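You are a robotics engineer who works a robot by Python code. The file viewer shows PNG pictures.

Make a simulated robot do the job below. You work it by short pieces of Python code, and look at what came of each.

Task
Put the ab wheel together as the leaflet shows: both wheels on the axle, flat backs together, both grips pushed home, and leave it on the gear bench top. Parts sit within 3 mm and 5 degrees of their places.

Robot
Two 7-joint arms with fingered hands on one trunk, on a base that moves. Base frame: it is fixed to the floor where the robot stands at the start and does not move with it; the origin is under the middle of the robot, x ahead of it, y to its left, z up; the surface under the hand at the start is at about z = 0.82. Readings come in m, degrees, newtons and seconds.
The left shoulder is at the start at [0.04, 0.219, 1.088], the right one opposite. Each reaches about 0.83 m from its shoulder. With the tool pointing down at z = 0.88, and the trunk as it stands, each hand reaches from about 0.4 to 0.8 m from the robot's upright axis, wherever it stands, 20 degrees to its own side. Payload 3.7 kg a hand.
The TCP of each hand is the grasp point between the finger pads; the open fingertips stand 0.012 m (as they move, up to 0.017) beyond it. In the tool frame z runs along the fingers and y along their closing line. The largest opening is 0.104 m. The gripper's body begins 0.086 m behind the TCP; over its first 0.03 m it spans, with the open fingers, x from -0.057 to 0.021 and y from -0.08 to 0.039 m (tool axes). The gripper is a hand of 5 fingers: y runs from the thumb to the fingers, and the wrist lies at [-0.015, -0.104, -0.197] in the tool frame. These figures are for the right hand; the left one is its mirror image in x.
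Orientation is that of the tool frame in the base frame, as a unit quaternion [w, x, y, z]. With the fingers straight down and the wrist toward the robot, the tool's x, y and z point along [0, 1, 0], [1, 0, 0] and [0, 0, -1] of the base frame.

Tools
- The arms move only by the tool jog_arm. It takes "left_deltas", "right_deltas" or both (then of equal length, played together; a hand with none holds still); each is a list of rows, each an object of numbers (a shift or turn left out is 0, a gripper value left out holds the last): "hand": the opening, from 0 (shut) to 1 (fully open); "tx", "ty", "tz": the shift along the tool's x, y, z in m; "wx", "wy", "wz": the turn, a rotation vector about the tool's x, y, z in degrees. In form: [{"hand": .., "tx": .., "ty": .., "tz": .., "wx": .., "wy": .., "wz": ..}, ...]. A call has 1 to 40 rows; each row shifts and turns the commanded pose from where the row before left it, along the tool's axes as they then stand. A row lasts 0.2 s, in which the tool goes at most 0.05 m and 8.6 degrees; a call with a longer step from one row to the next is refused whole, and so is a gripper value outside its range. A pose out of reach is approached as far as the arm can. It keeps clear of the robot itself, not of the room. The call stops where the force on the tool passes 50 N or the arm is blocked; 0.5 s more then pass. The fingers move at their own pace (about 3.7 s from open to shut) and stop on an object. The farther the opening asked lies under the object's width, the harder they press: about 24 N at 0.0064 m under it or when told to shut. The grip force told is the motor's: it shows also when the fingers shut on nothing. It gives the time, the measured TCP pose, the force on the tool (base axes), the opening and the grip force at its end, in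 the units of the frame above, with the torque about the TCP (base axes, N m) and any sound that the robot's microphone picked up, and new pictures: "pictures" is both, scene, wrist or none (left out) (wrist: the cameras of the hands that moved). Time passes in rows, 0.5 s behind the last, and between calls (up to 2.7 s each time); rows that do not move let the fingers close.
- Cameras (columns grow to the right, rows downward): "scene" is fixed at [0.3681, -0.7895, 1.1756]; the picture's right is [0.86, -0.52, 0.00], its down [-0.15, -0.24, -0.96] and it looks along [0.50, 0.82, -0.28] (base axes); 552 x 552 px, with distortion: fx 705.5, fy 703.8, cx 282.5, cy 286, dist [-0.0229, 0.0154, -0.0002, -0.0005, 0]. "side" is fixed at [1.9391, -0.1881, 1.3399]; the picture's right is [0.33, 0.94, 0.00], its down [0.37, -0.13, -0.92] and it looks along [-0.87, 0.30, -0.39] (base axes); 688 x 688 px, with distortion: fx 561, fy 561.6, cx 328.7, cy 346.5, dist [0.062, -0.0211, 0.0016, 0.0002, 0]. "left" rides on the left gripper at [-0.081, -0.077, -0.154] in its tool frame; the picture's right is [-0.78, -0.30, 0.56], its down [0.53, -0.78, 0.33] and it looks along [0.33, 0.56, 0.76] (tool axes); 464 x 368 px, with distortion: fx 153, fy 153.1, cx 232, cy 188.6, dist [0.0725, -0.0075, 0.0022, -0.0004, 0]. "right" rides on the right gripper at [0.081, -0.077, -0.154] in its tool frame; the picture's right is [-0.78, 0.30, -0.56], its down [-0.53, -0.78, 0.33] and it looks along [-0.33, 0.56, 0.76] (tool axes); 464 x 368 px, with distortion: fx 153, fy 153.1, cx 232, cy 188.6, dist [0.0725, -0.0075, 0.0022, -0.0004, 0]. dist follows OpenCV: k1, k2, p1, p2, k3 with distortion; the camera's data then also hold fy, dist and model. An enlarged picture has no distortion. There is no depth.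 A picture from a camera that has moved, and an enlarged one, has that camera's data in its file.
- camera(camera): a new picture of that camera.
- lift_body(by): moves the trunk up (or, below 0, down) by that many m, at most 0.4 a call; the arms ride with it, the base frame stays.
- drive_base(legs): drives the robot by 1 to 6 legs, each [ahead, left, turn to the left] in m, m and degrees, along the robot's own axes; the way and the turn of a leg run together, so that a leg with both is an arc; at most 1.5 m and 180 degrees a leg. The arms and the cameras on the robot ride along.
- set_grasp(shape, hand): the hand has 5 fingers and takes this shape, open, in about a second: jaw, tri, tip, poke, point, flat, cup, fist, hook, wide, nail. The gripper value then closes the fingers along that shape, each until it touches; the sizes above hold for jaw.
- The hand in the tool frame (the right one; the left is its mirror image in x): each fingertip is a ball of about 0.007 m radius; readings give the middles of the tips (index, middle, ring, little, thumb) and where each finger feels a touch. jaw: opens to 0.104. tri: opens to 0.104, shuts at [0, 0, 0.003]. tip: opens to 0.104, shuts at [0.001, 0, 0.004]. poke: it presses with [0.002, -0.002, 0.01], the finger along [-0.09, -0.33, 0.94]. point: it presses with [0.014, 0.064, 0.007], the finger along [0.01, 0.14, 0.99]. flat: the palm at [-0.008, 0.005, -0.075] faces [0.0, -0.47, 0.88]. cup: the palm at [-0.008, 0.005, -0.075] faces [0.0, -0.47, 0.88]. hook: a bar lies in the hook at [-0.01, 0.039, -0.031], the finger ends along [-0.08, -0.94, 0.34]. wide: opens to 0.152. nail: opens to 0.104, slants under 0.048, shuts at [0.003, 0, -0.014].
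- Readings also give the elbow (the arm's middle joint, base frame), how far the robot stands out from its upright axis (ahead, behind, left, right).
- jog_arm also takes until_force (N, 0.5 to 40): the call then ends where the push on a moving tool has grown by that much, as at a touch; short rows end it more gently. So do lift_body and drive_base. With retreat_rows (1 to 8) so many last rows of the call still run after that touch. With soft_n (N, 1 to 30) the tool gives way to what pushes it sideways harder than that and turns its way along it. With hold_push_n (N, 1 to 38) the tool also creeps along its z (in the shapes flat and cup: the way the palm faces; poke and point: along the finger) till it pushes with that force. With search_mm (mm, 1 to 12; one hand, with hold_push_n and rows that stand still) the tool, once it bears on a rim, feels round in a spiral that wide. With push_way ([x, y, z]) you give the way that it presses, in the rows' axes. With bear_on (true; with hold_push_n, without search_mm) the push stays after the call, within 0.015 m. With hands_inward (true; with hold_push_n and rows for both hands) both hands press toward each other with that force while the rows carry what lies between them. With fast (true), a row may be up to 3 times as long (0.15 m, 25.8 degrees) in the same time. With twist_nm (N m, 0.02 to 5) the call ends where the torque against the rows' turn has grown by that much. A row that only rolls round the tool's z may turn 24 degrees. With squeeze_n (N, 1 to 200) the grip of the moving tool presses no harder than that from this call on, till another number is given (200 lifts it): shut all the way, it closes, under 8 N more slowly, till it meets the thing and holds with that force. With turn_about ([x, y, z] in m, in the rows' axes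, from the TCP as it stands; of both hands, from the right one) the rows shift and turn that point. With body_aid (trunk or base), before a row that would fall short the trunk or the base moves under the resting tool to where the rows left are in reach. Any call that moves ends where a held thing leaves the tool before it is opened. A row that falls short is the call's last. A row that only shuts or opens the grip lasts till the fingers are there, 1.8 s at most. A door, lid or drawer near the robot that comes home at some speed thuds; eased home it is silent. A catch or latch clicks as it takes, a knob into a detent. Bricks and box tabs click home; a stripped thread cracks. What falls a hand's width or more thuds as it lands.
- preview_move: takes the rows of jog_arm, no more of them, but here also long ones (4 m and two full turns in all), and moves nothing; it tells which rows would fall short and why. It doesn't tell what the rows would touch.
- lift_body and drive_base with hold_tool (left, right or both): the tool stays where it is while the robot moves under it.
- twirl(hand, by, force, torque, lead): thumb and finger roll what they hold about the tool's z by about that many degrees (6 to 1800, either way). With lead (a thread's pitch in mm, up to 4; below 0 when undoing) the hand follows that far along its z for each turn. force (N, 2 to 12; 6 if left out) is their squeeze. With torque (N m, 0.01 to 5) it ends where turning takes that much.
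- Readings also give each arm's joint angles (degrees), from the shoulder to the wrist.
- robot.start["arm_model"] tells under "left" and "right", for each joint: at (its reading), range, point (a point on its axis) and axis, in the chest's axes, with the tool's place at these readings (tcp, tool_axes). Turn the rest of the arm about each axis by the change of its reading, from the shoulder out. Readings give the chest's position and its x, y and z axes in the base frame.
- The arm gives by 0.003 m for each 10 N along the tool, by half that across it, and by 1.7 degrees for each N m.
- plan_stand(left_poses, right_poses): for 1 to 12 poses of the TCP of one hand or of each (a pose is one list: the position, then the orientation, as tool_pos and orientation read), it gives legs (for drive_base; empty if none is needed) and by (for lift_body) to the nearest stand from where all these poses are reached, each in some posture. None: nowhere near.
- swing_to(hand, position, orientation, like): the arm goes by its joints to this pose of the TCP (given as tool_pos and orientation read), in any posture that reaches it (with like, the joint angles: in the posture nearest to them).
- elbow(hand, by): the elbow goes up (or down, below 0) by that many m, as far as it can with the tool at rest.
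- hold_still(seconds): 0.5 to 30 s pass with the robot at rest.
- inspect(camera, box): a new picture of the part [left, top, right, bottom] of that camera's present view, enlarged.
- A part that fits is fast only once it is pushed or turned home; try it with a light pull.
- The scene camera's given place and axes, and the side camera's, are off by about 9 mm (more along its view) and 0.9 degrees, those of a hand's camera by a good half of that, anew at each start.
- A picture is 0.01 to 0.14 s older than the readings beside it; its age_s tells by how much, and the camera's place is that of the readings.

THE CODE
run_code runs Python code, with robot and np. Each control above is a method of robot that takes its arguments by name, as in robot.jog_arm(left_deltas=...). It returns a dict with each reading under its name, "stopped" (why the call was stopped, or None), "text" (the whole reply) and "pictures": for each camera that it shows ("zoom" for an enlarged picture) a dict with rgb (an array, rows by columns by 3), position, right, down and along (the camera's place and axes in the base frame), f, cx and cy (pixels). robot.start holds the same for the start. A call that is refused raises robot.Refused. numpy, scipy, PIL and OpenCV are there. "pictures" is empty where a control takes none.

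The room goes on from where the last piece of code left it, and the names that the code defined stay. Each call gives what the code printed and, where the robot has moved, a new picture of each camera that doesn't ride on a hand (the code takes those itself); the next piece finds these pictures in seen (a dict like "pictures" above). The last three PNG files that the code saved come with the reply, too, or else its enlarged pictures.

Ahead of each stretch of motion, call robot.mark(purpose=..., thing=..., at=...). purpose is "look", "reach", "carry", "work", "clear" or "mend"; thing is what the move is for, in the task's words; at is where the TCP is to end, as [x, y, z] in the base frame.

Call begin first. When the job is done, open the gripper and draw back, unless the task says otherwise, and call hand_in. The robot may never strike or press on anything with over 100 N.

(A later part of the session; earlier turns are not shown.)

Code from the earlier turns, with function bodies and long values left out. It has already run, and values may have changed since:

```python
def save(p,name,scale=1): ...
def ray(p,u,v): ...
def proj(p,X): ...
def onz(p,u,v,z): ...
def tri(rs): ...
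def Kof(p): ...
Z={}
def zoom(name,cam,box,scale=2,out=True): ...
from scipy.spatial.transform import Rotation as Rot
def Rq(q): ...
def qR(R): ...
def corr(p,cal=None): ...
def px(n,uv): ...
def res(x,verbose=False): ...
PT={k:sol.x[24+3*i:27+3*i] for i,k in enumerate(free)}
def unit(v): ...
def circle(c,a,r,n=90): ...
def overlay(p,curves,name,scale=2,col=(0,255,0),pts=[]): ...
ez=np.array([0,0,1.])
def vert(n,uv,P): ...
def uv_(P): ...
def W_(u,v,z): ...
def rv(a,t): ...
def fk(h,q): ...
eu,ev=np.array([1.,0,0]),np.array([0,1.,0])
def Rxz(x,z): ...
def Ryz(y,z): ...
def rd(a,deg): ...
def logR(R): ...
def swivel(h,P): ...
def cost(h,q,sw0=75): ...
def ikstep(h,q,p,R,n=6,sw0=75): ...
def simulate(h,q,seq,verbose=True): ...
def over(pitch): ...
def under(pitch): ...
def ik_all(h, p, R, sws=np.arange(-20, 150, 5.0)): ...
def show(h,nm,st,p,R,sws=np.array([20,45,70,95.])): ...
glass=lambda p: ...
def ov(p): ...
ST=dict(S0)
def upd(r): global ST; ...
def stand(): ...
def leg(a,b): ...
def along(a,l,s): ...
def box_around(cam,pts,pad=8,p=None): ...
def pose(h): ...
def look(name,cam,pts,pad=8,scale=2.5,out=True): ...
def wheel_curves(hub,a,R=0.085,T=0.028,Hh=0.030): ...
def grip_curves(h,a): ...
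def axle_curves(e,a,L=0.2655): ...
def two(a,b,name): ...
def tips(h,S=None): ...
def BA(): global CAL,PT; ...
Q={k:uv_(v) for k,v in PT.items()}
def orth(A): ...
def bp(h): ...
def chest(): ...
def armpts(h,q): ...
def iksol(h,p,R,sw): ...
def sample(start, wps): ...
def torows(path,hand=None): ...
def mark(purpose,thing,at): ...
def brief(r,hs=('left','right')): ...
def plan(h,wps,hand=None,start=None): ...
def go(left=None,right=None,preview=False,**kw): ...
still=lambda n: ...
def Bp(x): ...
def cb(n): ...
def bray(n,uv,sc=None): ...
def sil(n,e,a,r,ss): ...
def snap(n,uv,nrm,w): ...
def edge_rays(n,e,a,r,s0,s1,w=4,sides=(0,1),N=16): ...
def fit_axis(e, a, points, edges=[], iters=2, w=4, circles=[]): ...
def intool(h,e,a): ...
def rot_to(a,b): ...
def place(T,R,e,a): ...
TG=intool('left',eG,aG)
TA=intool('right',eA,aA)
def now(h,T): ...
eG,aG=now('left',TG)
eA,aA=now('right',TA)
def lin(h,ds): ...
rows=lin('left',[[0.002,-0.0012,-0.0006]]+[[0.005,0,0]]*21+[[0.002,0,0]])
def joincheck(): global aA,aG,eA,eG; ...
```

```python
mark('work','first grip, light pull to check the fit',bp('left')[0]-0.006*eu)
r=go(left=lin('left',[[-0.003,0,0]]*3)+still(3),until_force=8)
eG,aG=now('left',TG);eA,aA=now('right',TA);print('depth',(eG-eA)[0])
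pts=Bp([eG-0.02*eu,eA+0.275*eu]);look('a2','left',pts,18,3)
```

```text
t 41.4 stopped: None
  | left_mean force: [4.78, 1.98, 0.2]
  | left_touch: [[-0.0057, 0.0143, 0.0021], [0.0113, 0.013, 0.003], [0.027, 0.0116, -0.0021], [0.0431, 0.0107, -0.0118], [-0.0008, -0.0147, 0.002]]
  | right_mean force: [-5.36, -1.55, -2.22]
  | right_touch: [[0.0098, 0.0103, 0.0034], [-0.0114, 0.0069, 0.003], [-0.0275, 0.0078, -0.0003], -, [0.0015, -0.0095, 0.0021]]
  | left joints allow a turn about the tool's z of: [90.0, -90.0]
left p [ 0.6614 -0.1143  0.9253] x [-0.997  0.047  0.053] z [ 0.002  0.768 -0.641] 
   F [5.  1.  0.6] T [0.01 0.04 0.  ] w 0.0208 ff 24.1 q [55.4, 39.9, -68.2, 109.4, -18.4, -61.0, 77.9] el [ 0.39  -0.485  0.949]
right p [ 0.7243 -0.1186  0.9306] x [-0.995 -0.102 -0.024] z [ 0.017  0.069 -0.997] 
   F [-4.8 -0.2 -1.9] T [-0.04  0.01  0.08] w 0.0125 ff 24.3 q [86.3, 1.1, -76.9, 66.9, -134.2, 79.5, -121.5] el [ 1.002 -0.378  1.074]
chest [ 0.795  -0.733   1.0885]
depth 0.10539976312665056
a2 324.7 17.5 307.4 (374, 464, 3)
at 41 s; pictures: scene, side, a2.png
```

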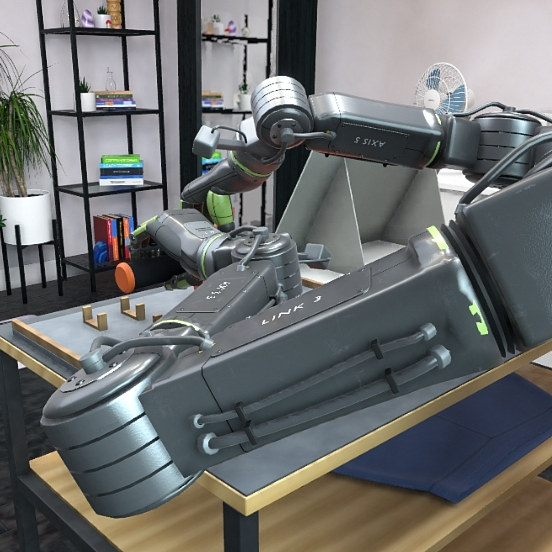

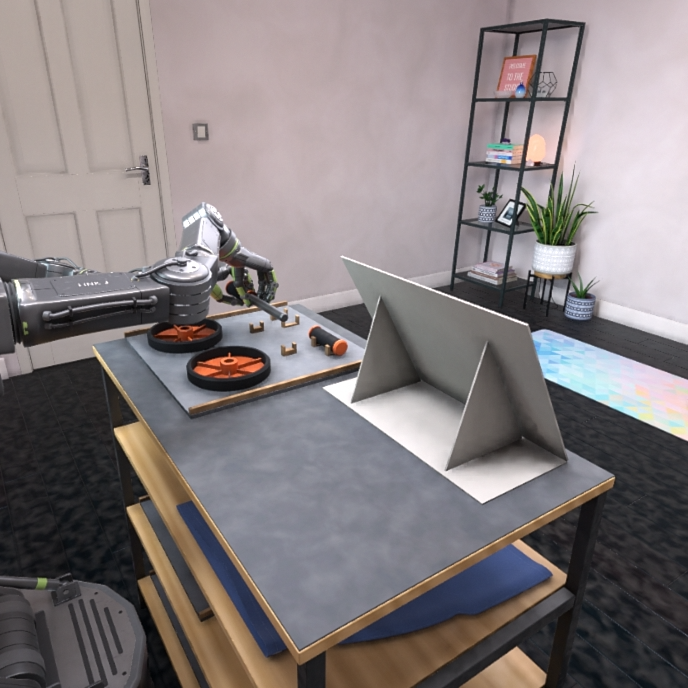

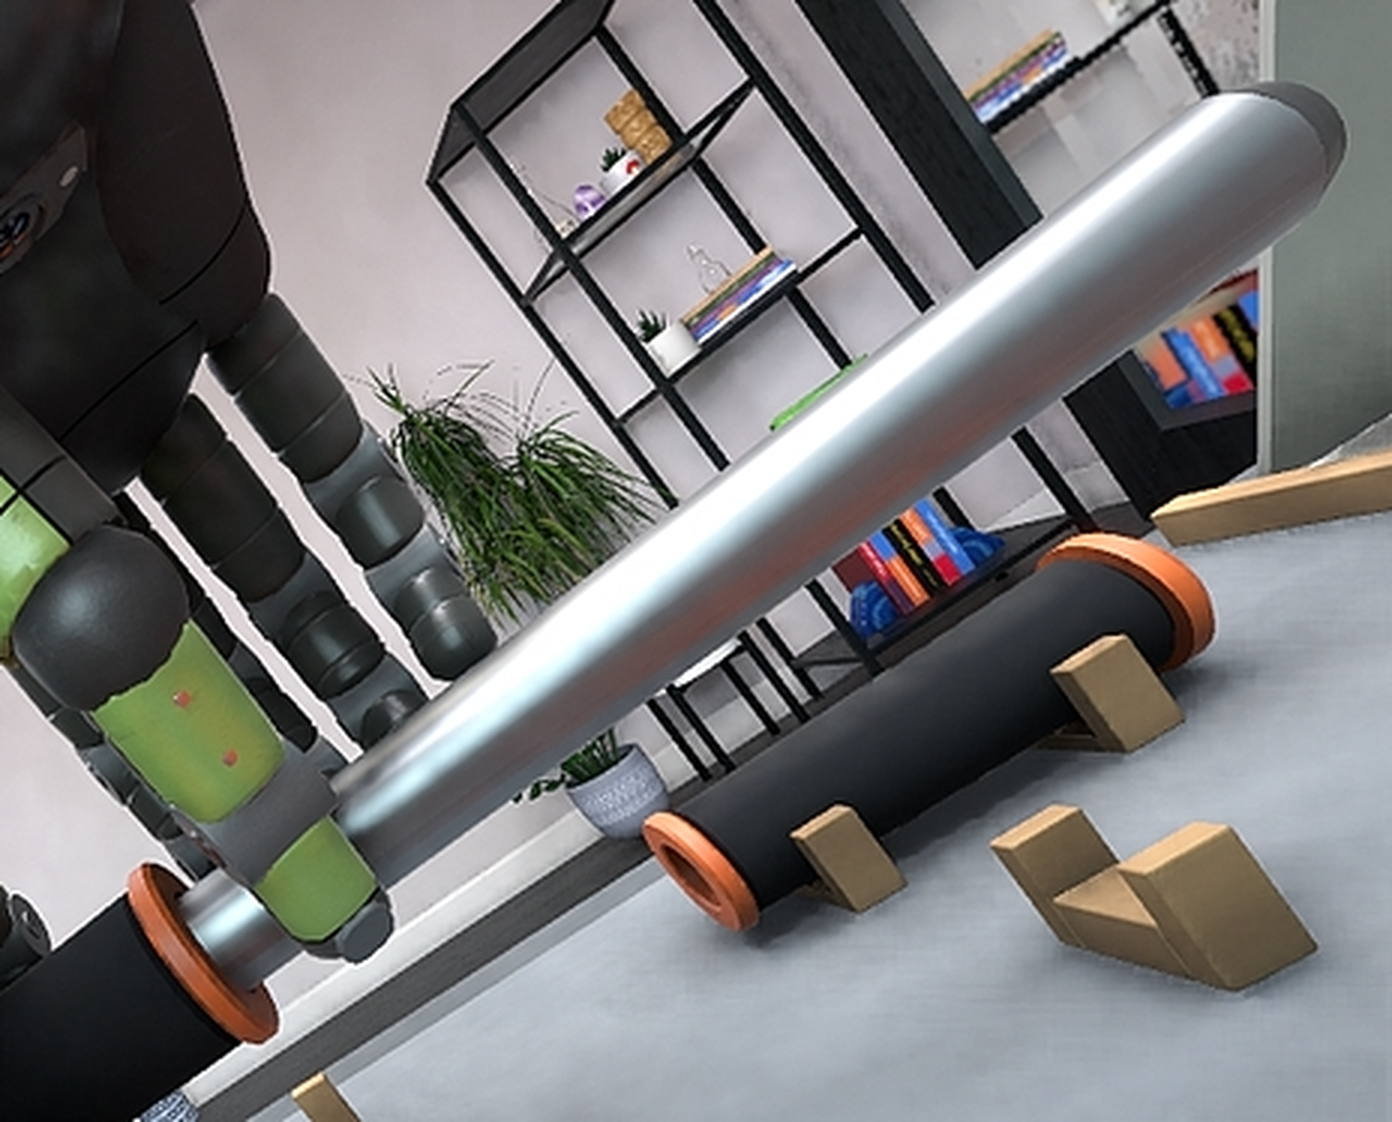

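```python
def spheres(h,T=None):
    T=np.array(T if T is not None else ST[h+'_fingertips'])*([-1,1,1] if h=='left' else 1);S=[]
    for t,xk in zip(T[:4],(0.012,-0.009,-0.029,-0.047)):
        S+=[(*t,.0075),(t[0],t[1]+.007,t[2]-.015,.009),((t[0]+xk)/2,(t[1]+.03)/2+.008,-.035,.01),(xk,.031,-.058,.011)]
    t=T[4];S+=[(*t,.008),(0,t[1]*.5-.02,-.02,.011),(.003,t[1]*.25-.032,-.045,.013),(.005,-.04,-.075,.018)]
    S+=[(x,y,z,.016) for x in(.008,-.017,-.042) for y,z in((.022,-.08),(0,-.095),(-.025,-.11))]
    S+=[(-.015,-.055,-.132,.036),(-.015,-.075,-.158,.04),(-.015,-.104,-.197,.055),(.086,-.085,-.166,.024),(.04,-.075,-.155,.012)]
    S=np.array(S)
    if h=='left':S[:,0]*=-1
    return S
def world(S,p,R): return np.c_[p+S[:,:3]@R.T,S[:,3]]
def gap(A,C): return (np.linalg.norm(A[:,None,:3]-C[None,:,:3],axis=2)-A[:,None,3]-C[None,:,3]).min()
eG,aG=now('left',TG)
ea,aa=fit_axis(eG,eu,[(bray('a2',(215,945)),0)],[('a2',0.01,0.07,0.15)],w=10,iters=3);print(ea,aa)
TS=(intool('left',ea+0.16*aa,aa));print(TS)
axS=np.array([(*(TS[0]-s*TS[1]),.01) for s in np.linspace(0,.16,17)])
hubR=rd(ev,27)@ov(0);RB=rd(eu,-85)@rd(ev,90)@hubR
pl,Rl=place(TS,rd(ev,90)@ov(48),Q['W1']+[0,0,0.02],-ez);print(pl)
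p0,R0=bp('left');w=logR(R0.T@Rl)
wl=[]
for k,s in ((5,1/3),(10,2/3),(15,1)):
    p=p0+(pl-p0)*s;p[2]=p0[2]+(pl[2]-p0[2])*np.sin(s*np.pi/2);wl.append((k,p,R0@Rot.from_rotvec(w*s).as_matrix()))
PL=sample((p0,R0),wl)
p1,R1=bp('right');w=logR(R1.T@RB);print(np.degrees(np.linalg.norm(w)))
PR=sample((p1,R1),[(3,p1+[0.025,0,0.035],R1@Rot.from_rotvec(w*.05).as_matrix()),(9,np.array([0.86,-0.15,0.975]),R1@Rot.from_rotvec(w*.42).as_matrix()),(19,np.array([0.89,-0.18,0.955]),RB)])
SL,SR=spheres('left'),spheres('right',np.array(ST['right_fingertips'])*[1,2.3,1]);lag=5
for k in range(0,21,2):
    a=PL[min(max(k-lag,0),15)];b=PR[min(k,19)]
    print(k,'hands %.3f axle %.3f'%(gap(world(SL,*a),world(SR,*b)),gap(world(axS,*a),world(SR,*b))),'low L %.3f R %.3f tip'%(min(world(SL,*a)@[0,0,1,-1]),min(world(SR,*b)@[0,0,1,-1])),(a[0]+a[1]@TS[0]).round(3))
Lr=still(lag+1)+torows(PL);Rr=[{'hand':0.36}]+torows(PR,0.5)
go(Lr,Rr,preview=True)
```

```text
point res mm [0.12] edges 26 med mm 0.07992839280543224
[ 0.7041 -0.1146  0.9286] [0.9992 0.0377 0.0145]
(array([-0.2014,  0.0224,  0.0013]), array([-0.9941,  0.1064,  0.0218]))
[ 0.6242 -0.254   1.081 ]
140.66442744717514
0 hands 0.018 axle 0.008 low L 0.901 R 0.918 tip [ 0.864 -0.109  0.931]
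2 hands 0.034 axle 0.014 low L 0.901 R 0.937 tip [ 0.864 -0.109  0.931]
4 hands 0.059 axle 0.022 low L 0.901 R 0.954 tip [ 0.864 -0.109  0.931]
6 hands 0.100 axle 0.013 low L 0.909 R 0.952 tip [ 0.863 -0.113  0.929]
8 hands 0.135 axle 0.021 low L 0.943 R 0.944 tip [ 0.852 -0.132  0.92 ]
10 hands 0.148 axle 0.049 low L 0.973 R 0.936 tip [ 0.83  -0.153  0.907]
12 hands 0.160 axle 0.084 low L 0.984 R 0.930 tip [ 0.798 -0.175  0.897]
14 hands 0.175 axle 0.124 low L 0.991 R 0.920 tip [ 0.758 -0.197  0.89 ]
16 hands 0.192 axle 0.166 low L 0.990 R 0.911 tip [ 0.71  -0.22   0.881]
18 hands 0.210 axle 0.210 low L 0.987 R 0.905 tip [ 0.659 -0.242  0.878]
20 hands 0.218 axle 0.237 low L 0.984 R 0.904 tip [ 0.627 -0.256  0.878]
Traceback (most recent call last):
  File "code38", line 31, in <module>
    Lr=still(lag+1)+torows(PL);Rr=[{'hand':0.36}]+torows(PR,0.5)
                                                  ~~~~~~^^^^^^^^
  File "code22", line 33, in torows
    assert np.linalg.norm(t)<0.05 and np.linalg.norm(w)<8.6,(len(rows),t,w)
           ^^^^^^^^^^^^^^^^^^^^^^^^^^^^^^^^^^^^^^^^^^^^^^^^
AssertionError: (6, array([-0.0247, -0.0046, -0.0063]), array([3.5122, 6.5216, 6.3452]))
at 41 s; pictures: none, as the robot has not moved
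```

```python
RB2=rd(ev,33)@ov(8);w=logR(R1.T@RB2)
PR=sample((p1,R1),[(3,p1+[0.025,0,0.035],R1@Rot.from_rotvec(w*.1).as_matrix()),(7,np.array([0.82,-0.135,0.98]),R1@Rot.from_rotvec(w*.55).as_matrix()),(13,np.array([0.85,-0.18,0.975]),RB2)]);lag=4
for k in range(0,21,2):
    a=PL[min(max(k-lag,0),15)];b=PR[min(k,13)]
    print(k,'hands %.3f axle %.3f'%(gap(world(SL,*a),world(SR,*b)),gap(world(axS,*a),world(SR,*b))))
gm=min(min(gap(world(SL,*PL[min(max(k-lag,0),15)]),world(SR,*PR[min(k,13)])),gap(world(axS,*PL[min(max(k-lag,0),15)]),world(SR,*PR[min(k,13)]))) for k in range(2,21));print(gm)
Lr=still(lag+1)+torows(PL);Rr=[{'hand':0.36}]+torows(PR,0.42)
pv=go(Lr,Rr,preview=True)
if gm>0.008 and pv['text'].startswith('every row'):
    mark('carry','axle with first grip, to the first wheel',pl)
    r=go(Lr,Rr)
    eS,aS=now('left',TS);print(eS,aS)
    pts=Bp([eS-0.17*aS,eS+0.05*aS]);cv_=axle_curves(Bp(eS),-Bp(aS))+wheel_curves(PT['W1'],ez)[:2]
    look('a1','right',pts,20,out=False);overlay(Z['a1'],cv_,'t1.png',2.5)
    look('a3','side',pts,15,out=False,scale=1.6);overlay(Z['a3'],cv_,'t2.png',1.6)
    look('a4','scene',pts,15,out=False,scale=2);overlay(Z['a4'],cv_,'t3.png',2)
    look('a2','left',pts,20,out=False)
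```

```text
0 hands 0.018 axle 0.008
2 hands 0.034 axle 0.014
4 hands 0.064 axle 0.027
6 hands 0.108 axle 0.032
8 hands 0.129 axle 0.042
10 hands 0.138 axle 0.060
12 hands 0.140 axle 0.085
14 hands 0.135 axle 0.119
16 hands 0.132 axle 0.161
18 hands 0.127 axle 0.197
20 hands 0.127 axle 0.204
0.014021929493677088
every row is in reach
left fingertips at the last pose, as now bent (base frame): [[0.672, -0.083, 1.073], [0.672, -0.082, 1.09], [0.675, -0.082, 1.106], [0.686, -0.09, 1.122], [0.652, -0.114, 1.083]]
right fingertips at the last pose, as now bent (base frame): [[0.861, 0.039, 0.977], [0.877, 0.041, 0.966], [0.893, 0.043, 0.96], [0.912, 0.045, 0.963], [0.872, 0.011, 0.97]]
t 48.2 stopped: None
  | left_touch: [[-0.0064, 0.0136, 0.0018], [0.0106, 0.0128, 0.0016], [0.0261, 0.0119, -0.0006], [0.0422, 0.0097, -0.0111], [0.0, -0.0151, 0.0018]]
  | left joints allow a turn about the tool's z of: [170.0, -180.0]
  | right joints allow a turn about the tool's z of: [310.0, -40.0]
left p [ 0.6236 -0.2542  1.0801] x [0.062 0.091 0.994] z [-0.675  0.738 -0.025] 
   F [-0.1  0.  -1. ] T [0.01 0.01 0.03] w 0.0204 ff 23.6 q [95.1, 39.9, -88.2, 139.2, 11.2, -104.9, -3.1] el [ 0.392 -0.441  1.109]
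right p [ 0.853  -0.1805  0.9742] x [-0.838  0.006  0.546] z [-0.539  0.149 -0.829] 
   F [0.4 0.1 0.5] T [ 0.   -0.02  0.  ] w 0.043 ff 0.0 q [70.7, 39.0, -58.8, 109.4, -130.2, 68.0, -100.8] el [ 1.202 -0.448  1.012]
chest [ 0.7961 -0.7346  1.0861]
[ 0.6266 -0.2566  0.8775] [ 0.0015 -0.003  -1.    ]
a1 446.0 638.0 80.1 (374, 464, 3)
a3 3182.5 1180.6 640.4 (688, 688, 3)
a4 1748.7 448.3 278.3 (552, 552, 3)
a2 280.8 62.1 321.8 (374, 464, 3)
at 48 s; pictures: scene, side, t1.png, t2.png, t3.png
```

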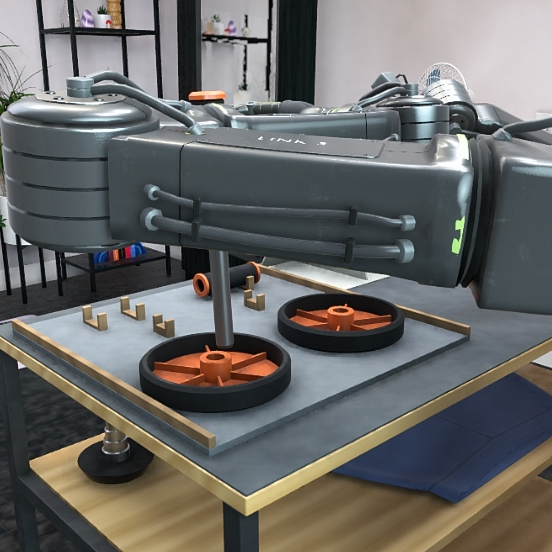

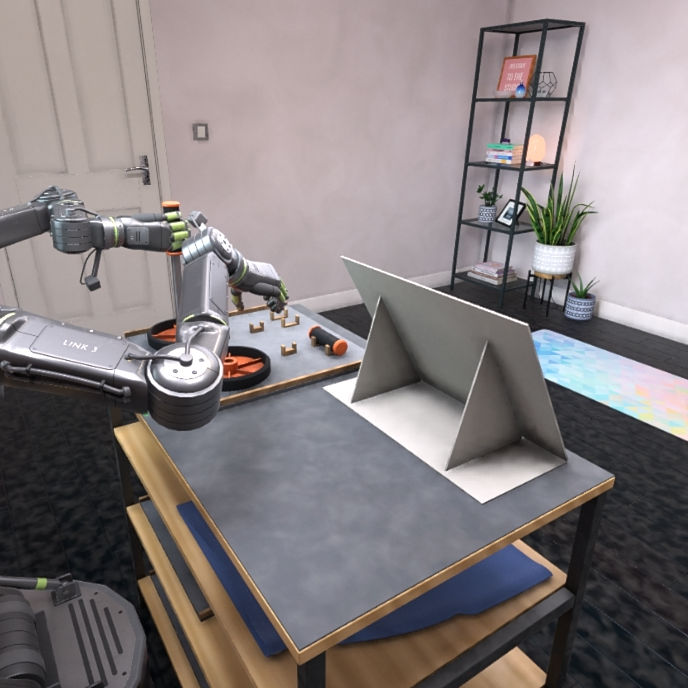

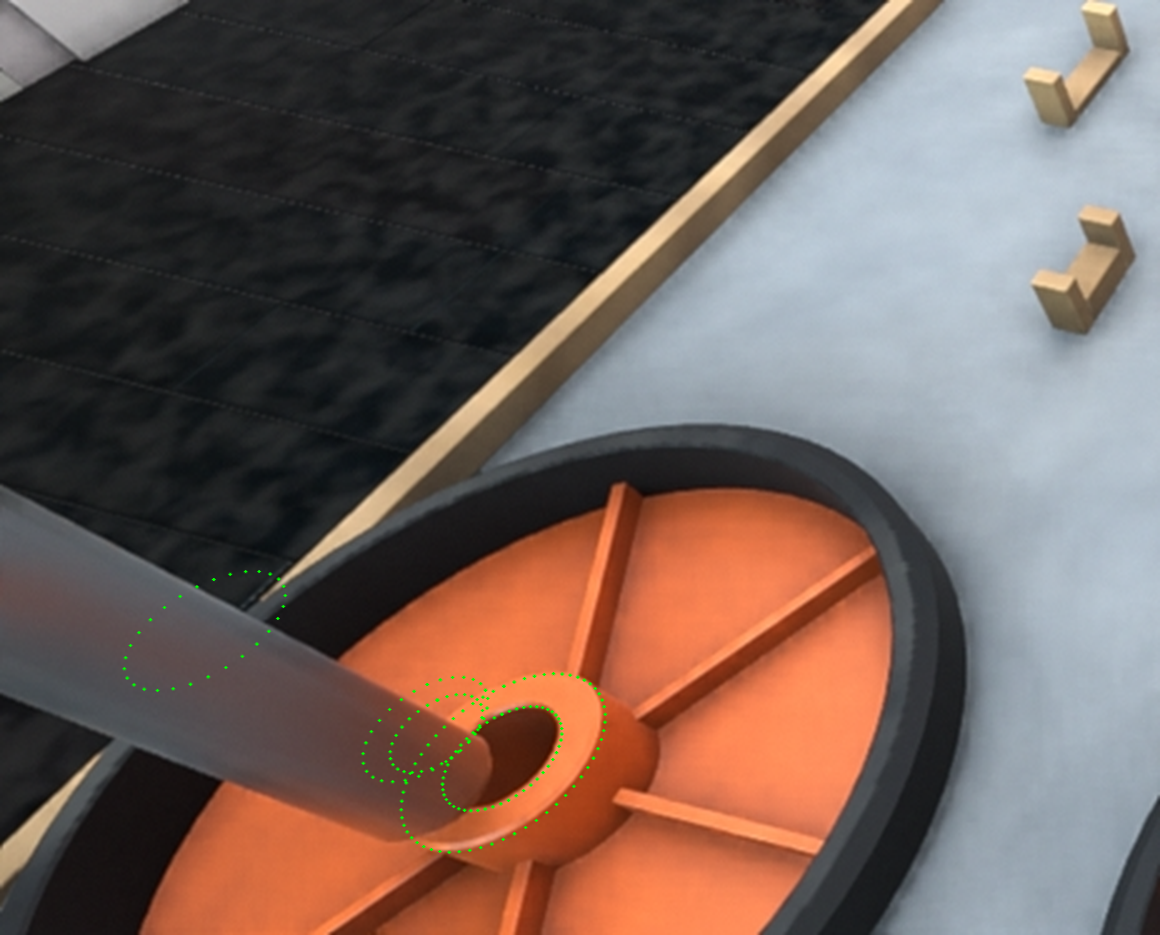

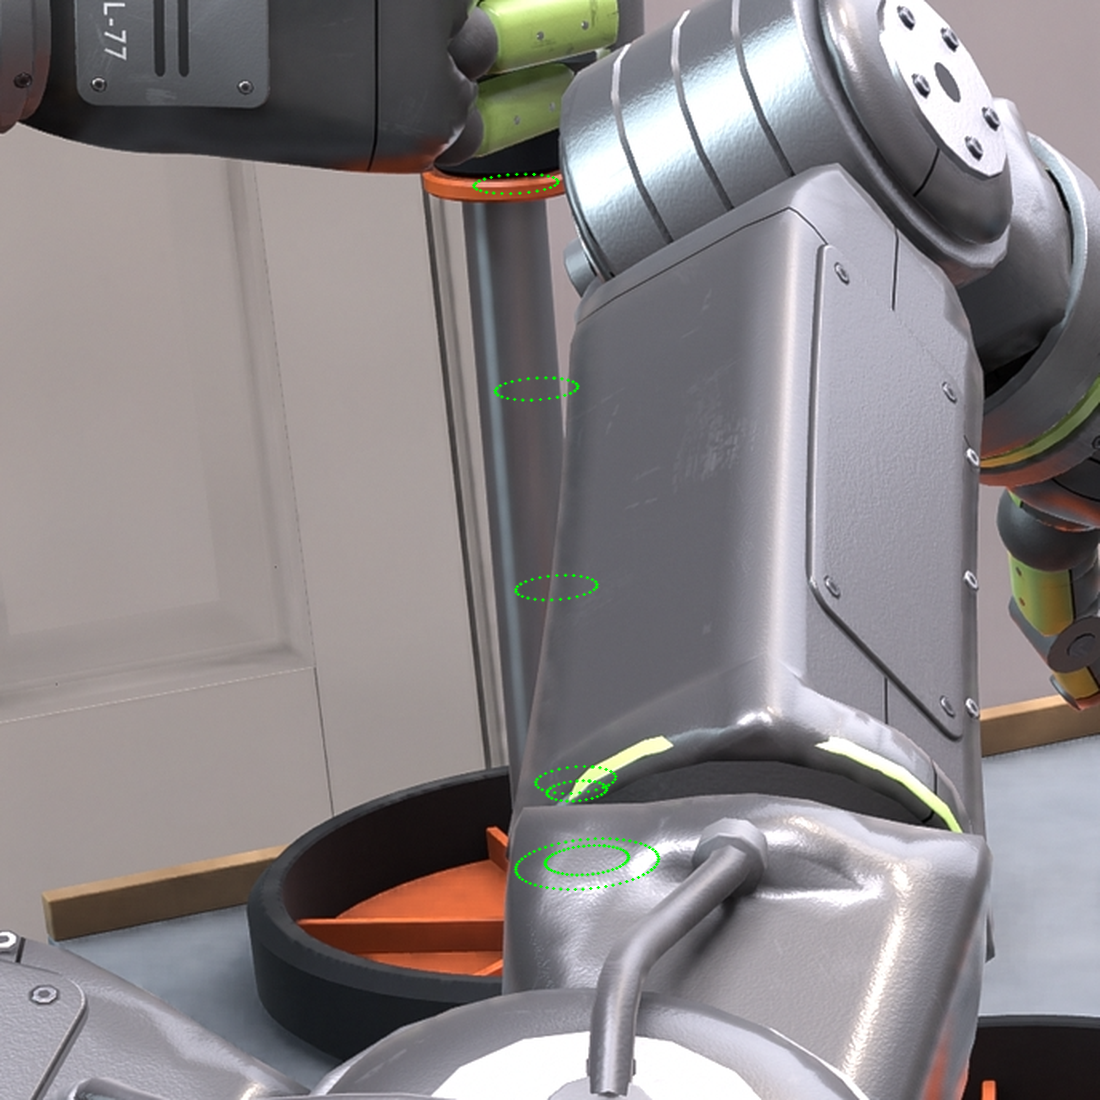

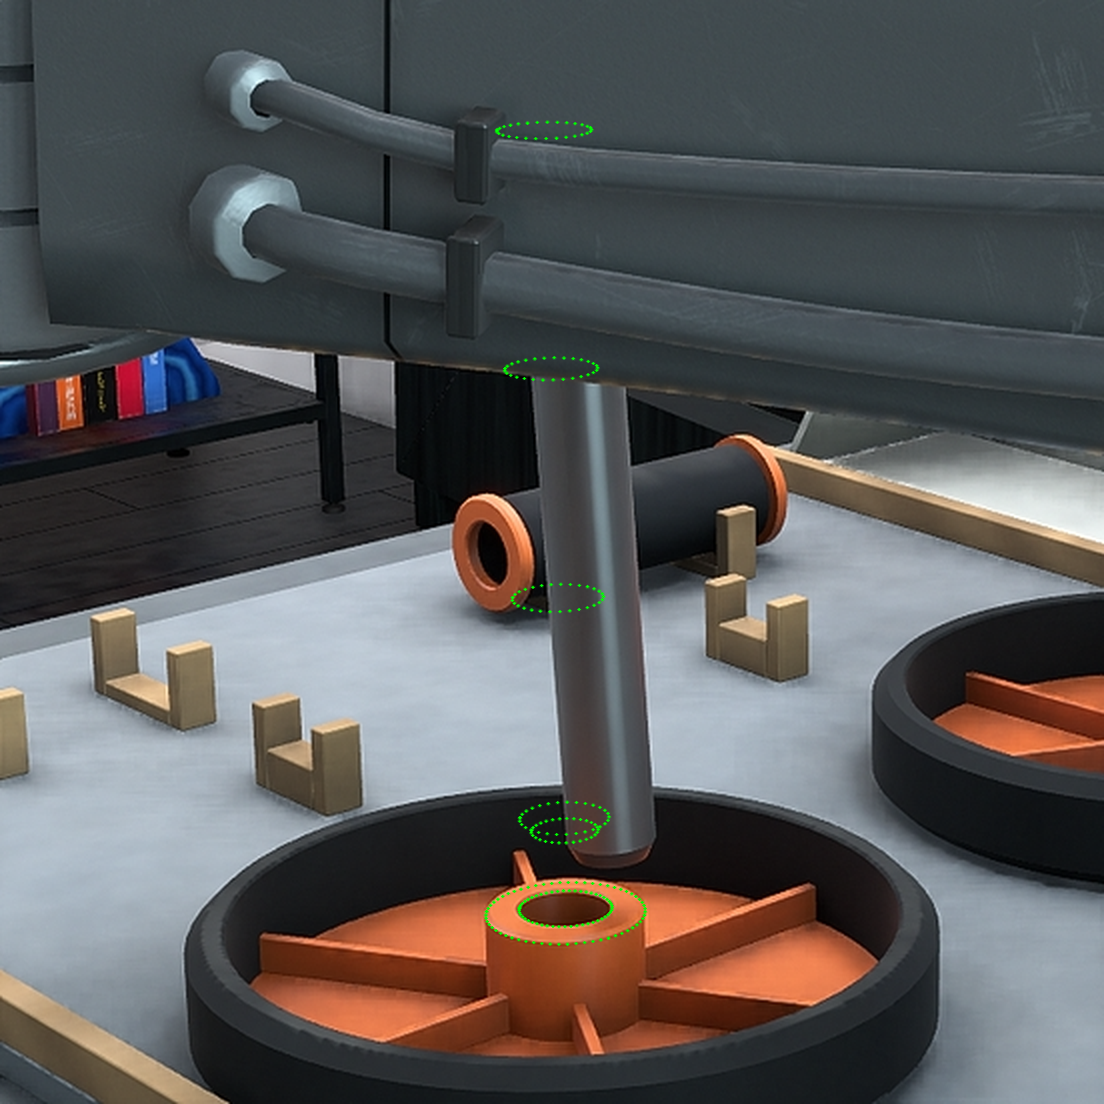

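```python
pts_=[(bray('a4',(610,838)),0.003),(bray('a1',(425,775)),0.003),(bray('a3',(505,192)),0.162)]
e,a=fit_axis(eS,-aS,pts_);print(e,a)
e,a=fit_axis(e,a,pts_[:1],[('a4',0.01,0.008,0.10),('a1',0.01,0.008,0.075),('a3',0.01,0.115,0.155),('a2',0.01,0.01,0.15)],w=5,iters=3);print(e,a)
o,d=bray('a3',(505,192));print('collar s',np.linalg.lstsq(np.stack([a,-d],1),o-e,rcond=None)[0])
TS=intool('left',e,-a);print(TS)
cv_=axle_curves(Bp(e),Bp(a))+grip_curves(Bp(e+0.163*a),Bp(a))
overlay(Z['a1'],cv_,'t1.png',2);overlay(Z['a2'],cv_,'t2.png',3);overlay(Z['a4'],cv_,'t3.png',2)
```

```text
point res mm [1.16 1.15 0.  ] edges 0 med mm None
[ 0.6321 -0.2646  0.8741] [0.0062 0.0223 0.9997]
point res mm [0.07] edges 113 med mm 0.17363302239674536
[ 0.633  -0.265   0.8733] [-0.0203  0.028   0.9994]
collar s [0.162  1.3056]
(array([-0.2059,  0.0218, -0.0092]), array([-0.9946,  0.1034, -0.0094]))
at 48 s; pictures: t1.png, t2.png, t3.png
```

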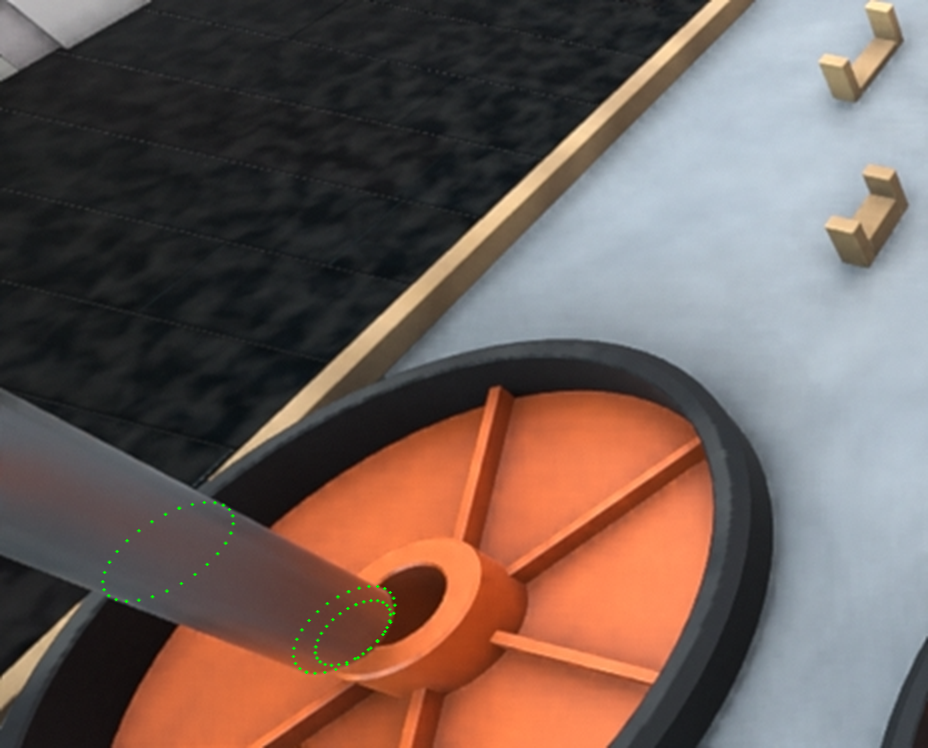

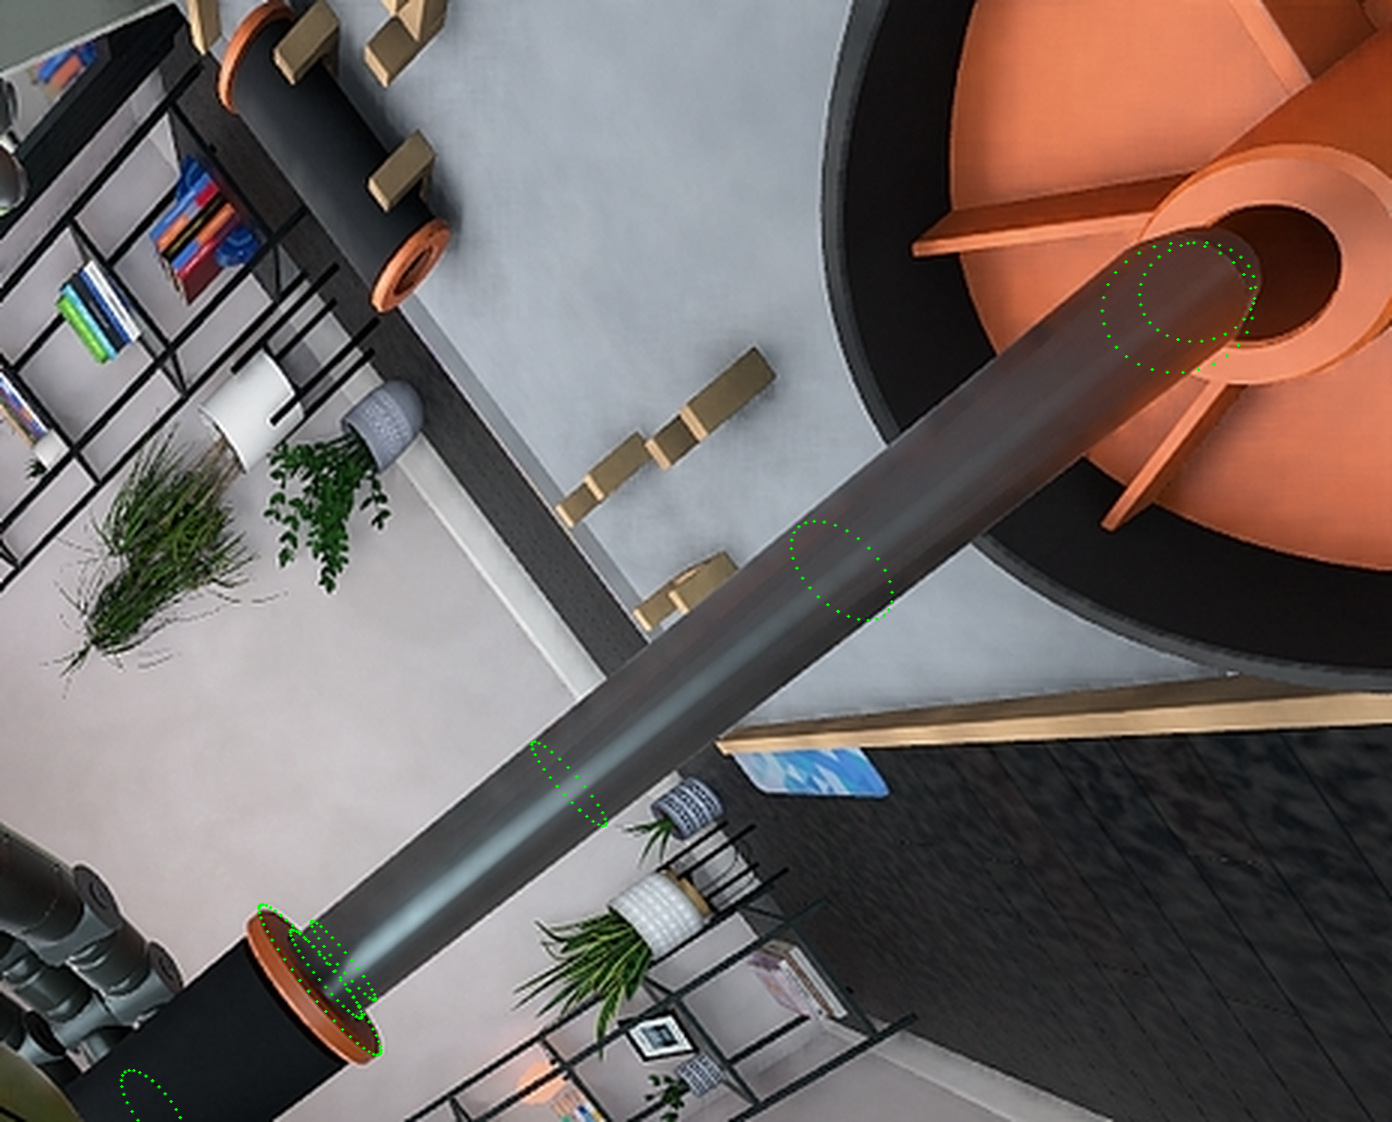

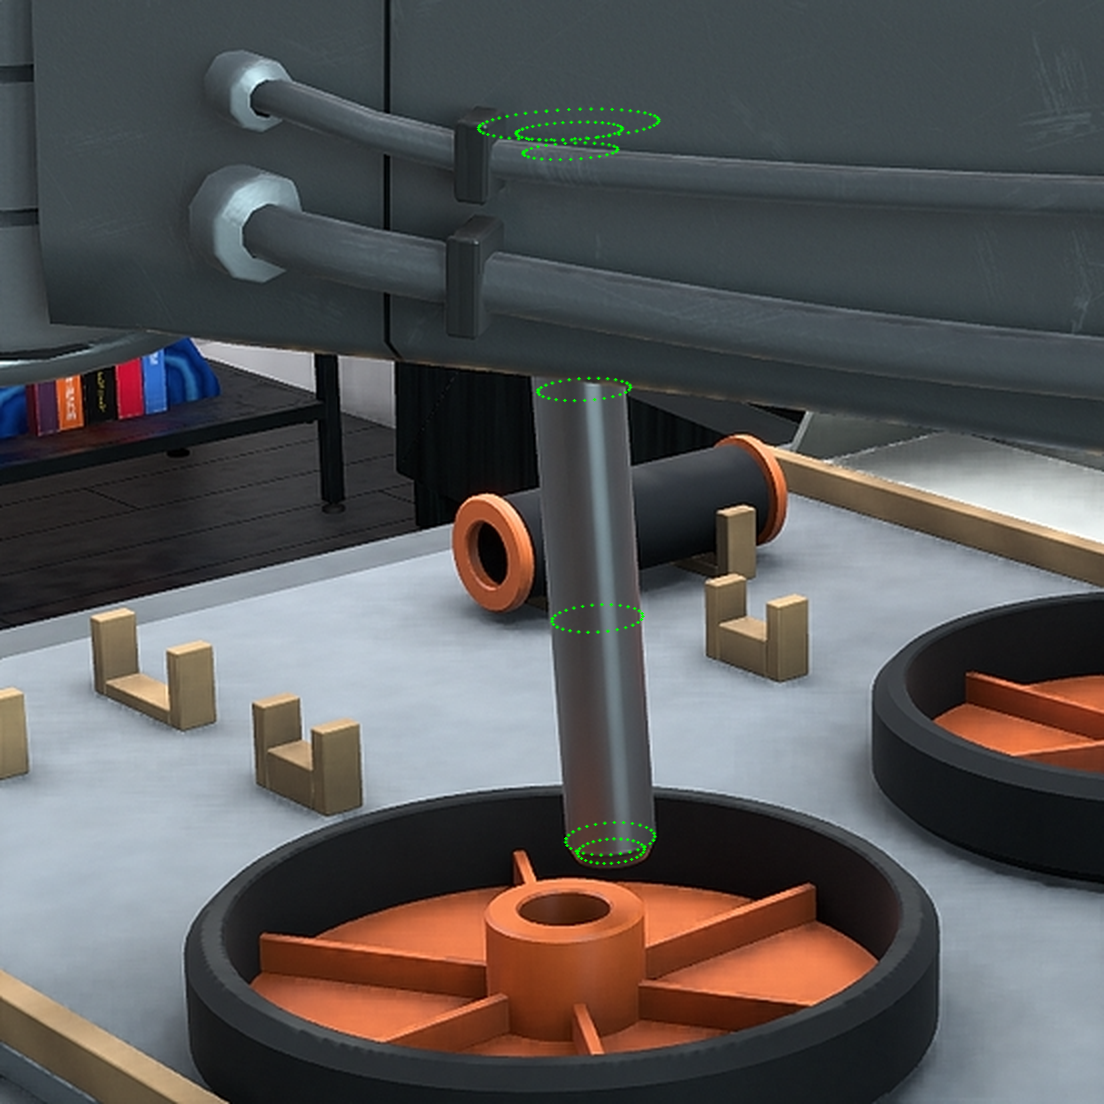

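```python
TS=(TS[0]+0.001*TS[1],TS[1])
pl,Rl=place(TS,bp('left')[1],Q['W1']+[0,0,0.004],-ez)
path=sample(bp('left'),[(3,pl,Rl)])+[(pl-ez*0.0048*k,Rl) for k in range(1,8)]
mark('work','axle into the first wheel',path[-1][0])
r=go(left=torows(path),until_force=5)
eS,aS=now('left',TS);print(eS,aS)
pts=Bp([eS-0.12*aS,eS+0.03*aS]);cv_=axle_curves(Bp(eS),-Bp(aS))+wheel_curves(PT['W1'],ez)[:2]
look('a1','right',pts,20,out=False);overlay(Z['a1'],cv_,'t1.png',2)
look('a4','scene',pts,15,out=False,scale=2);overlay(Z['a4'],cv_,'t3.png',2)
```

```text
t 50.7 stopped: None
  | left_touch: [[-0.0059, 0.0147, 0.0026], [0.0104, 0.0135, 0.0017], [0.0262, 0.0123, -0.0013], [0.0418, 0.0104, -0.0115], [-0.0005, -0.0148, 0.0018]]
  | left joints allow a turn about the tool's z of: [170.0, -180.0]
left p [ 0.6206 -0.2502  1.0368] x [0.088 0.066 0.994] z [-0.676  0.737  0.011] 
   F [-0.2  0.4 -2.4] T [ 0.07 -0.06  0.  ] w 0.0206 ff 23.5 q [89.4, 40.2, -95.2, 138.9, -0.4, -104.2, -1.1] el [ 0.39  -0.444  1.081]
right p [ 0.8531 -0.1805  0.9742] x [-0.838  0.005  0.545] z [-0.539  0.15  -0.829] 
   F [0.3 0.9 0.4] T [ 0.02 -0.    0.05] w 0.043 ff 0.0 q [70.7, 39.0, -58.8, 109.4, -130.2, 68.0, -100.8] el [ 1.202 -0.448  1.012]
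chest [ 0.7961 -0.7345  1.0861]
[ 0.6247 -0.2559  0.8286] [-0.0051 -0.0032 -1.    ]
a1 738.9 1006.1 -146.0 (374, 464, 3)
a4 2488.7 519.4 77.6 (552, 552, 3)
at 51 s; pictures: scene, side, t1.png, t3.png
```

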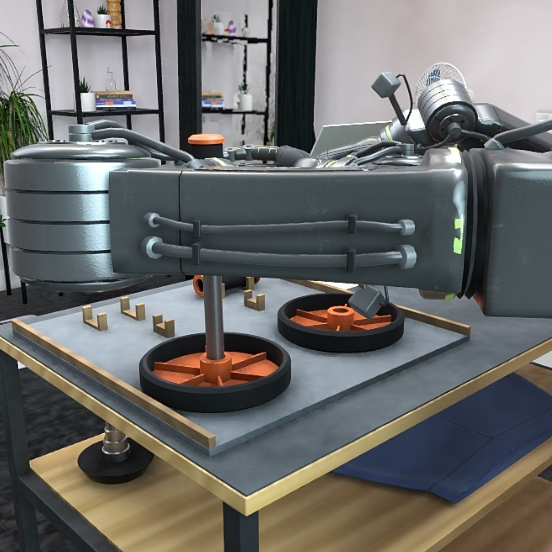

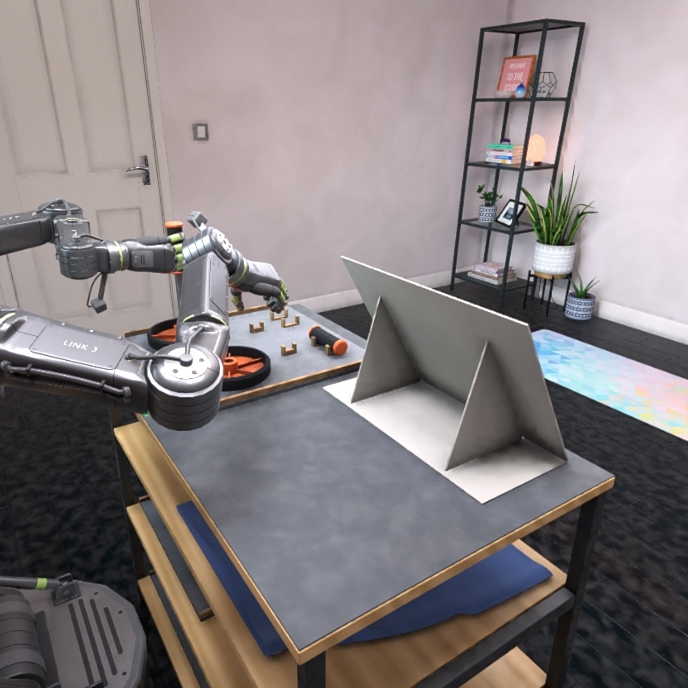

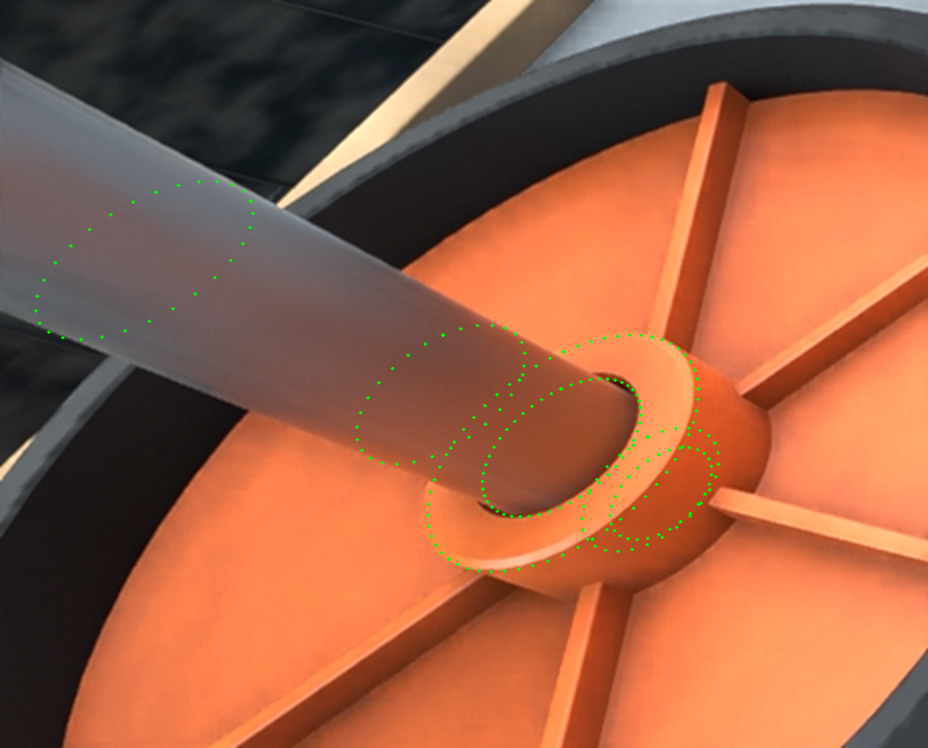

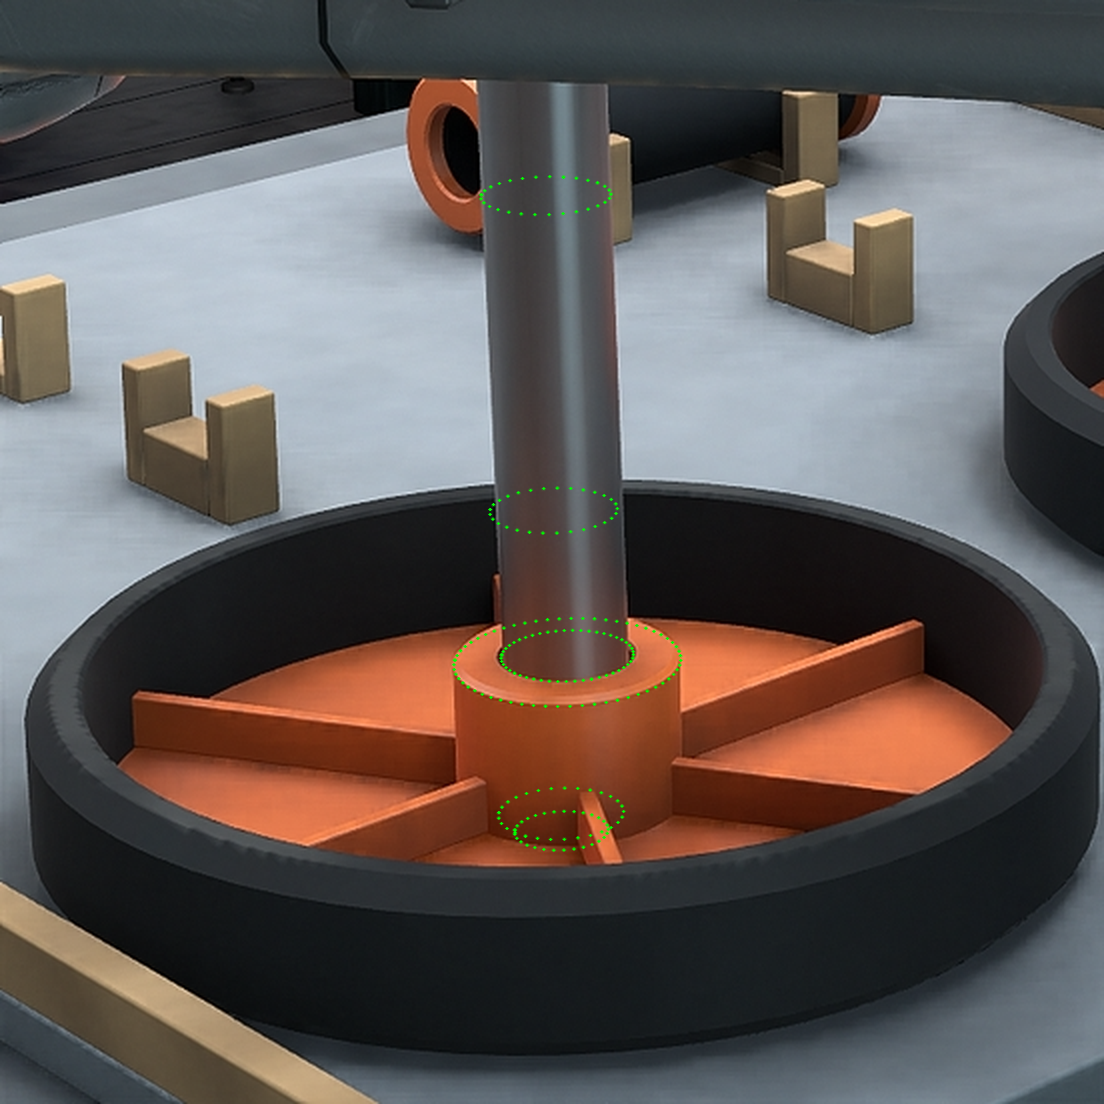

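```python
ZT=0.8284
p_st,R_st=bp('left');tip_st=p_st+R_st@TS[0]
def lever(phi,drag):
    fw=np.radians(max(phi-2.5*min(1,(90-phi)/20),0))
    if fw<np.pi/4: du=-0.082+0.082*np.cos(fw);h=0.082*np.sin(fw)
    else: du=-0.082-0.0042+0.085*np.cos(fw)+0.003*np.sin(fw);h=0.085*np.sin(fw)-0.003*np.cos(fw)
    R=rd(ev,-phi)@R_st
    return tip_st+[du+0.045*drag,0.04*drag,h+0.0008*min(1,phi/8)]-R@TS[0],R
sched=[(0,0),(2,0),(5,0),(8,0.08),(10.5,0.25),(13,0.48),(15.5,0.72),(18,0.9),(21,1),(25,1),(29,1),(33,1),(35,1)]
path=[lever(*s) for s in sched]
full=path+[lever(f,1) for f in np.linspace(40,90,11)]
go(left=torows(full),preview=True)
mark('work','first wheel, tipped upright on the axle',full[-1][0])
r=go(left=torows(path))
def wcheck(s=0.0):
    global eS,aS
    eS,aS=now('left',TS);print(eS,aS)
    cv_=axle_curves(Bp(eS),-Bp(aS))+wheel_curves(Bp(eS-(0.03+s)*aS),-Bp(aS));pts=np.vstack(cv_)
    look('a1','right',pts,10,out=False);overlay(Z['a1'],cv_,'t1.png',2.5)
    look('a2','left',pts,10,out=False);overlay(Z['a2'],cv_,'t2.png',2.5)
    look('a4','scene',pts,10,out=False,scale=2);overlay(Z['a4'],cv_,'t3.png',2)
wcheck()
```

```text
every row is in reach
left fingertips at the last pose, as now bent (base frame): [[0.421, -0.099, 0.921], [0.405, -0.102, 0.922], [0.39, -0.108, 0.926], [0.376, -0.121, 0.933], [0.419, -0.125, 0.895]]
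t 53.6 stopped: None
  | left_touch: [[-0.0067, 0.012, 0.0029], [0.0111, 0.012, 0.0035], [0.0269, 0.0135, -0.0013], [0.0443, 0.014, -0.0116], [0.0034, -0.0161, 0.002]]
  | left joints allow a turn about the tool's z of: [240.0, -180.0]
left p [ 0.533  -0.2108  1.0459] x [-0.493  0.057  0.868] z [-0.563  0.74  -0.368] 
   F [-0.8 -0.1  4.7] T [-0.05  0.26  0.01] w 0.0194 ff 24.5 q [85.3, 64.4, -81.7, 135.2, 8.2, -74.0, 23.3] el [ 0.298 -0.54   1.075]
right p [ 0.8526 -0.1805  0.9743] x [-0.839  0.005  0.545] z [-0.538  0.15  -0.83 ] 
   F [ 0.5 -0.1  0.1] T [-0.01  0.02  0.01] w 0.043 ff 0.1 q [70.7, 38.9, -58.8, 109.2, -130.2, 67.9, -101.0] el [ 1.203 -0.449  1.009]
chest [ 0.7951 -0.736   1.0846]
[ 0.6546 -0.2147  0.8769] [ 0.5641  0.0055 -0.8257]
a1 219.2 313.6 191.7 (374, 464, 3)
a2 238.8 122.2 272.5 (374, 464, 3)
a4 1485.2 501.7 325.6 (552, 552, 3)
at 54 s; pictures: scene, side, t1.png, t2.png, t3.png
```

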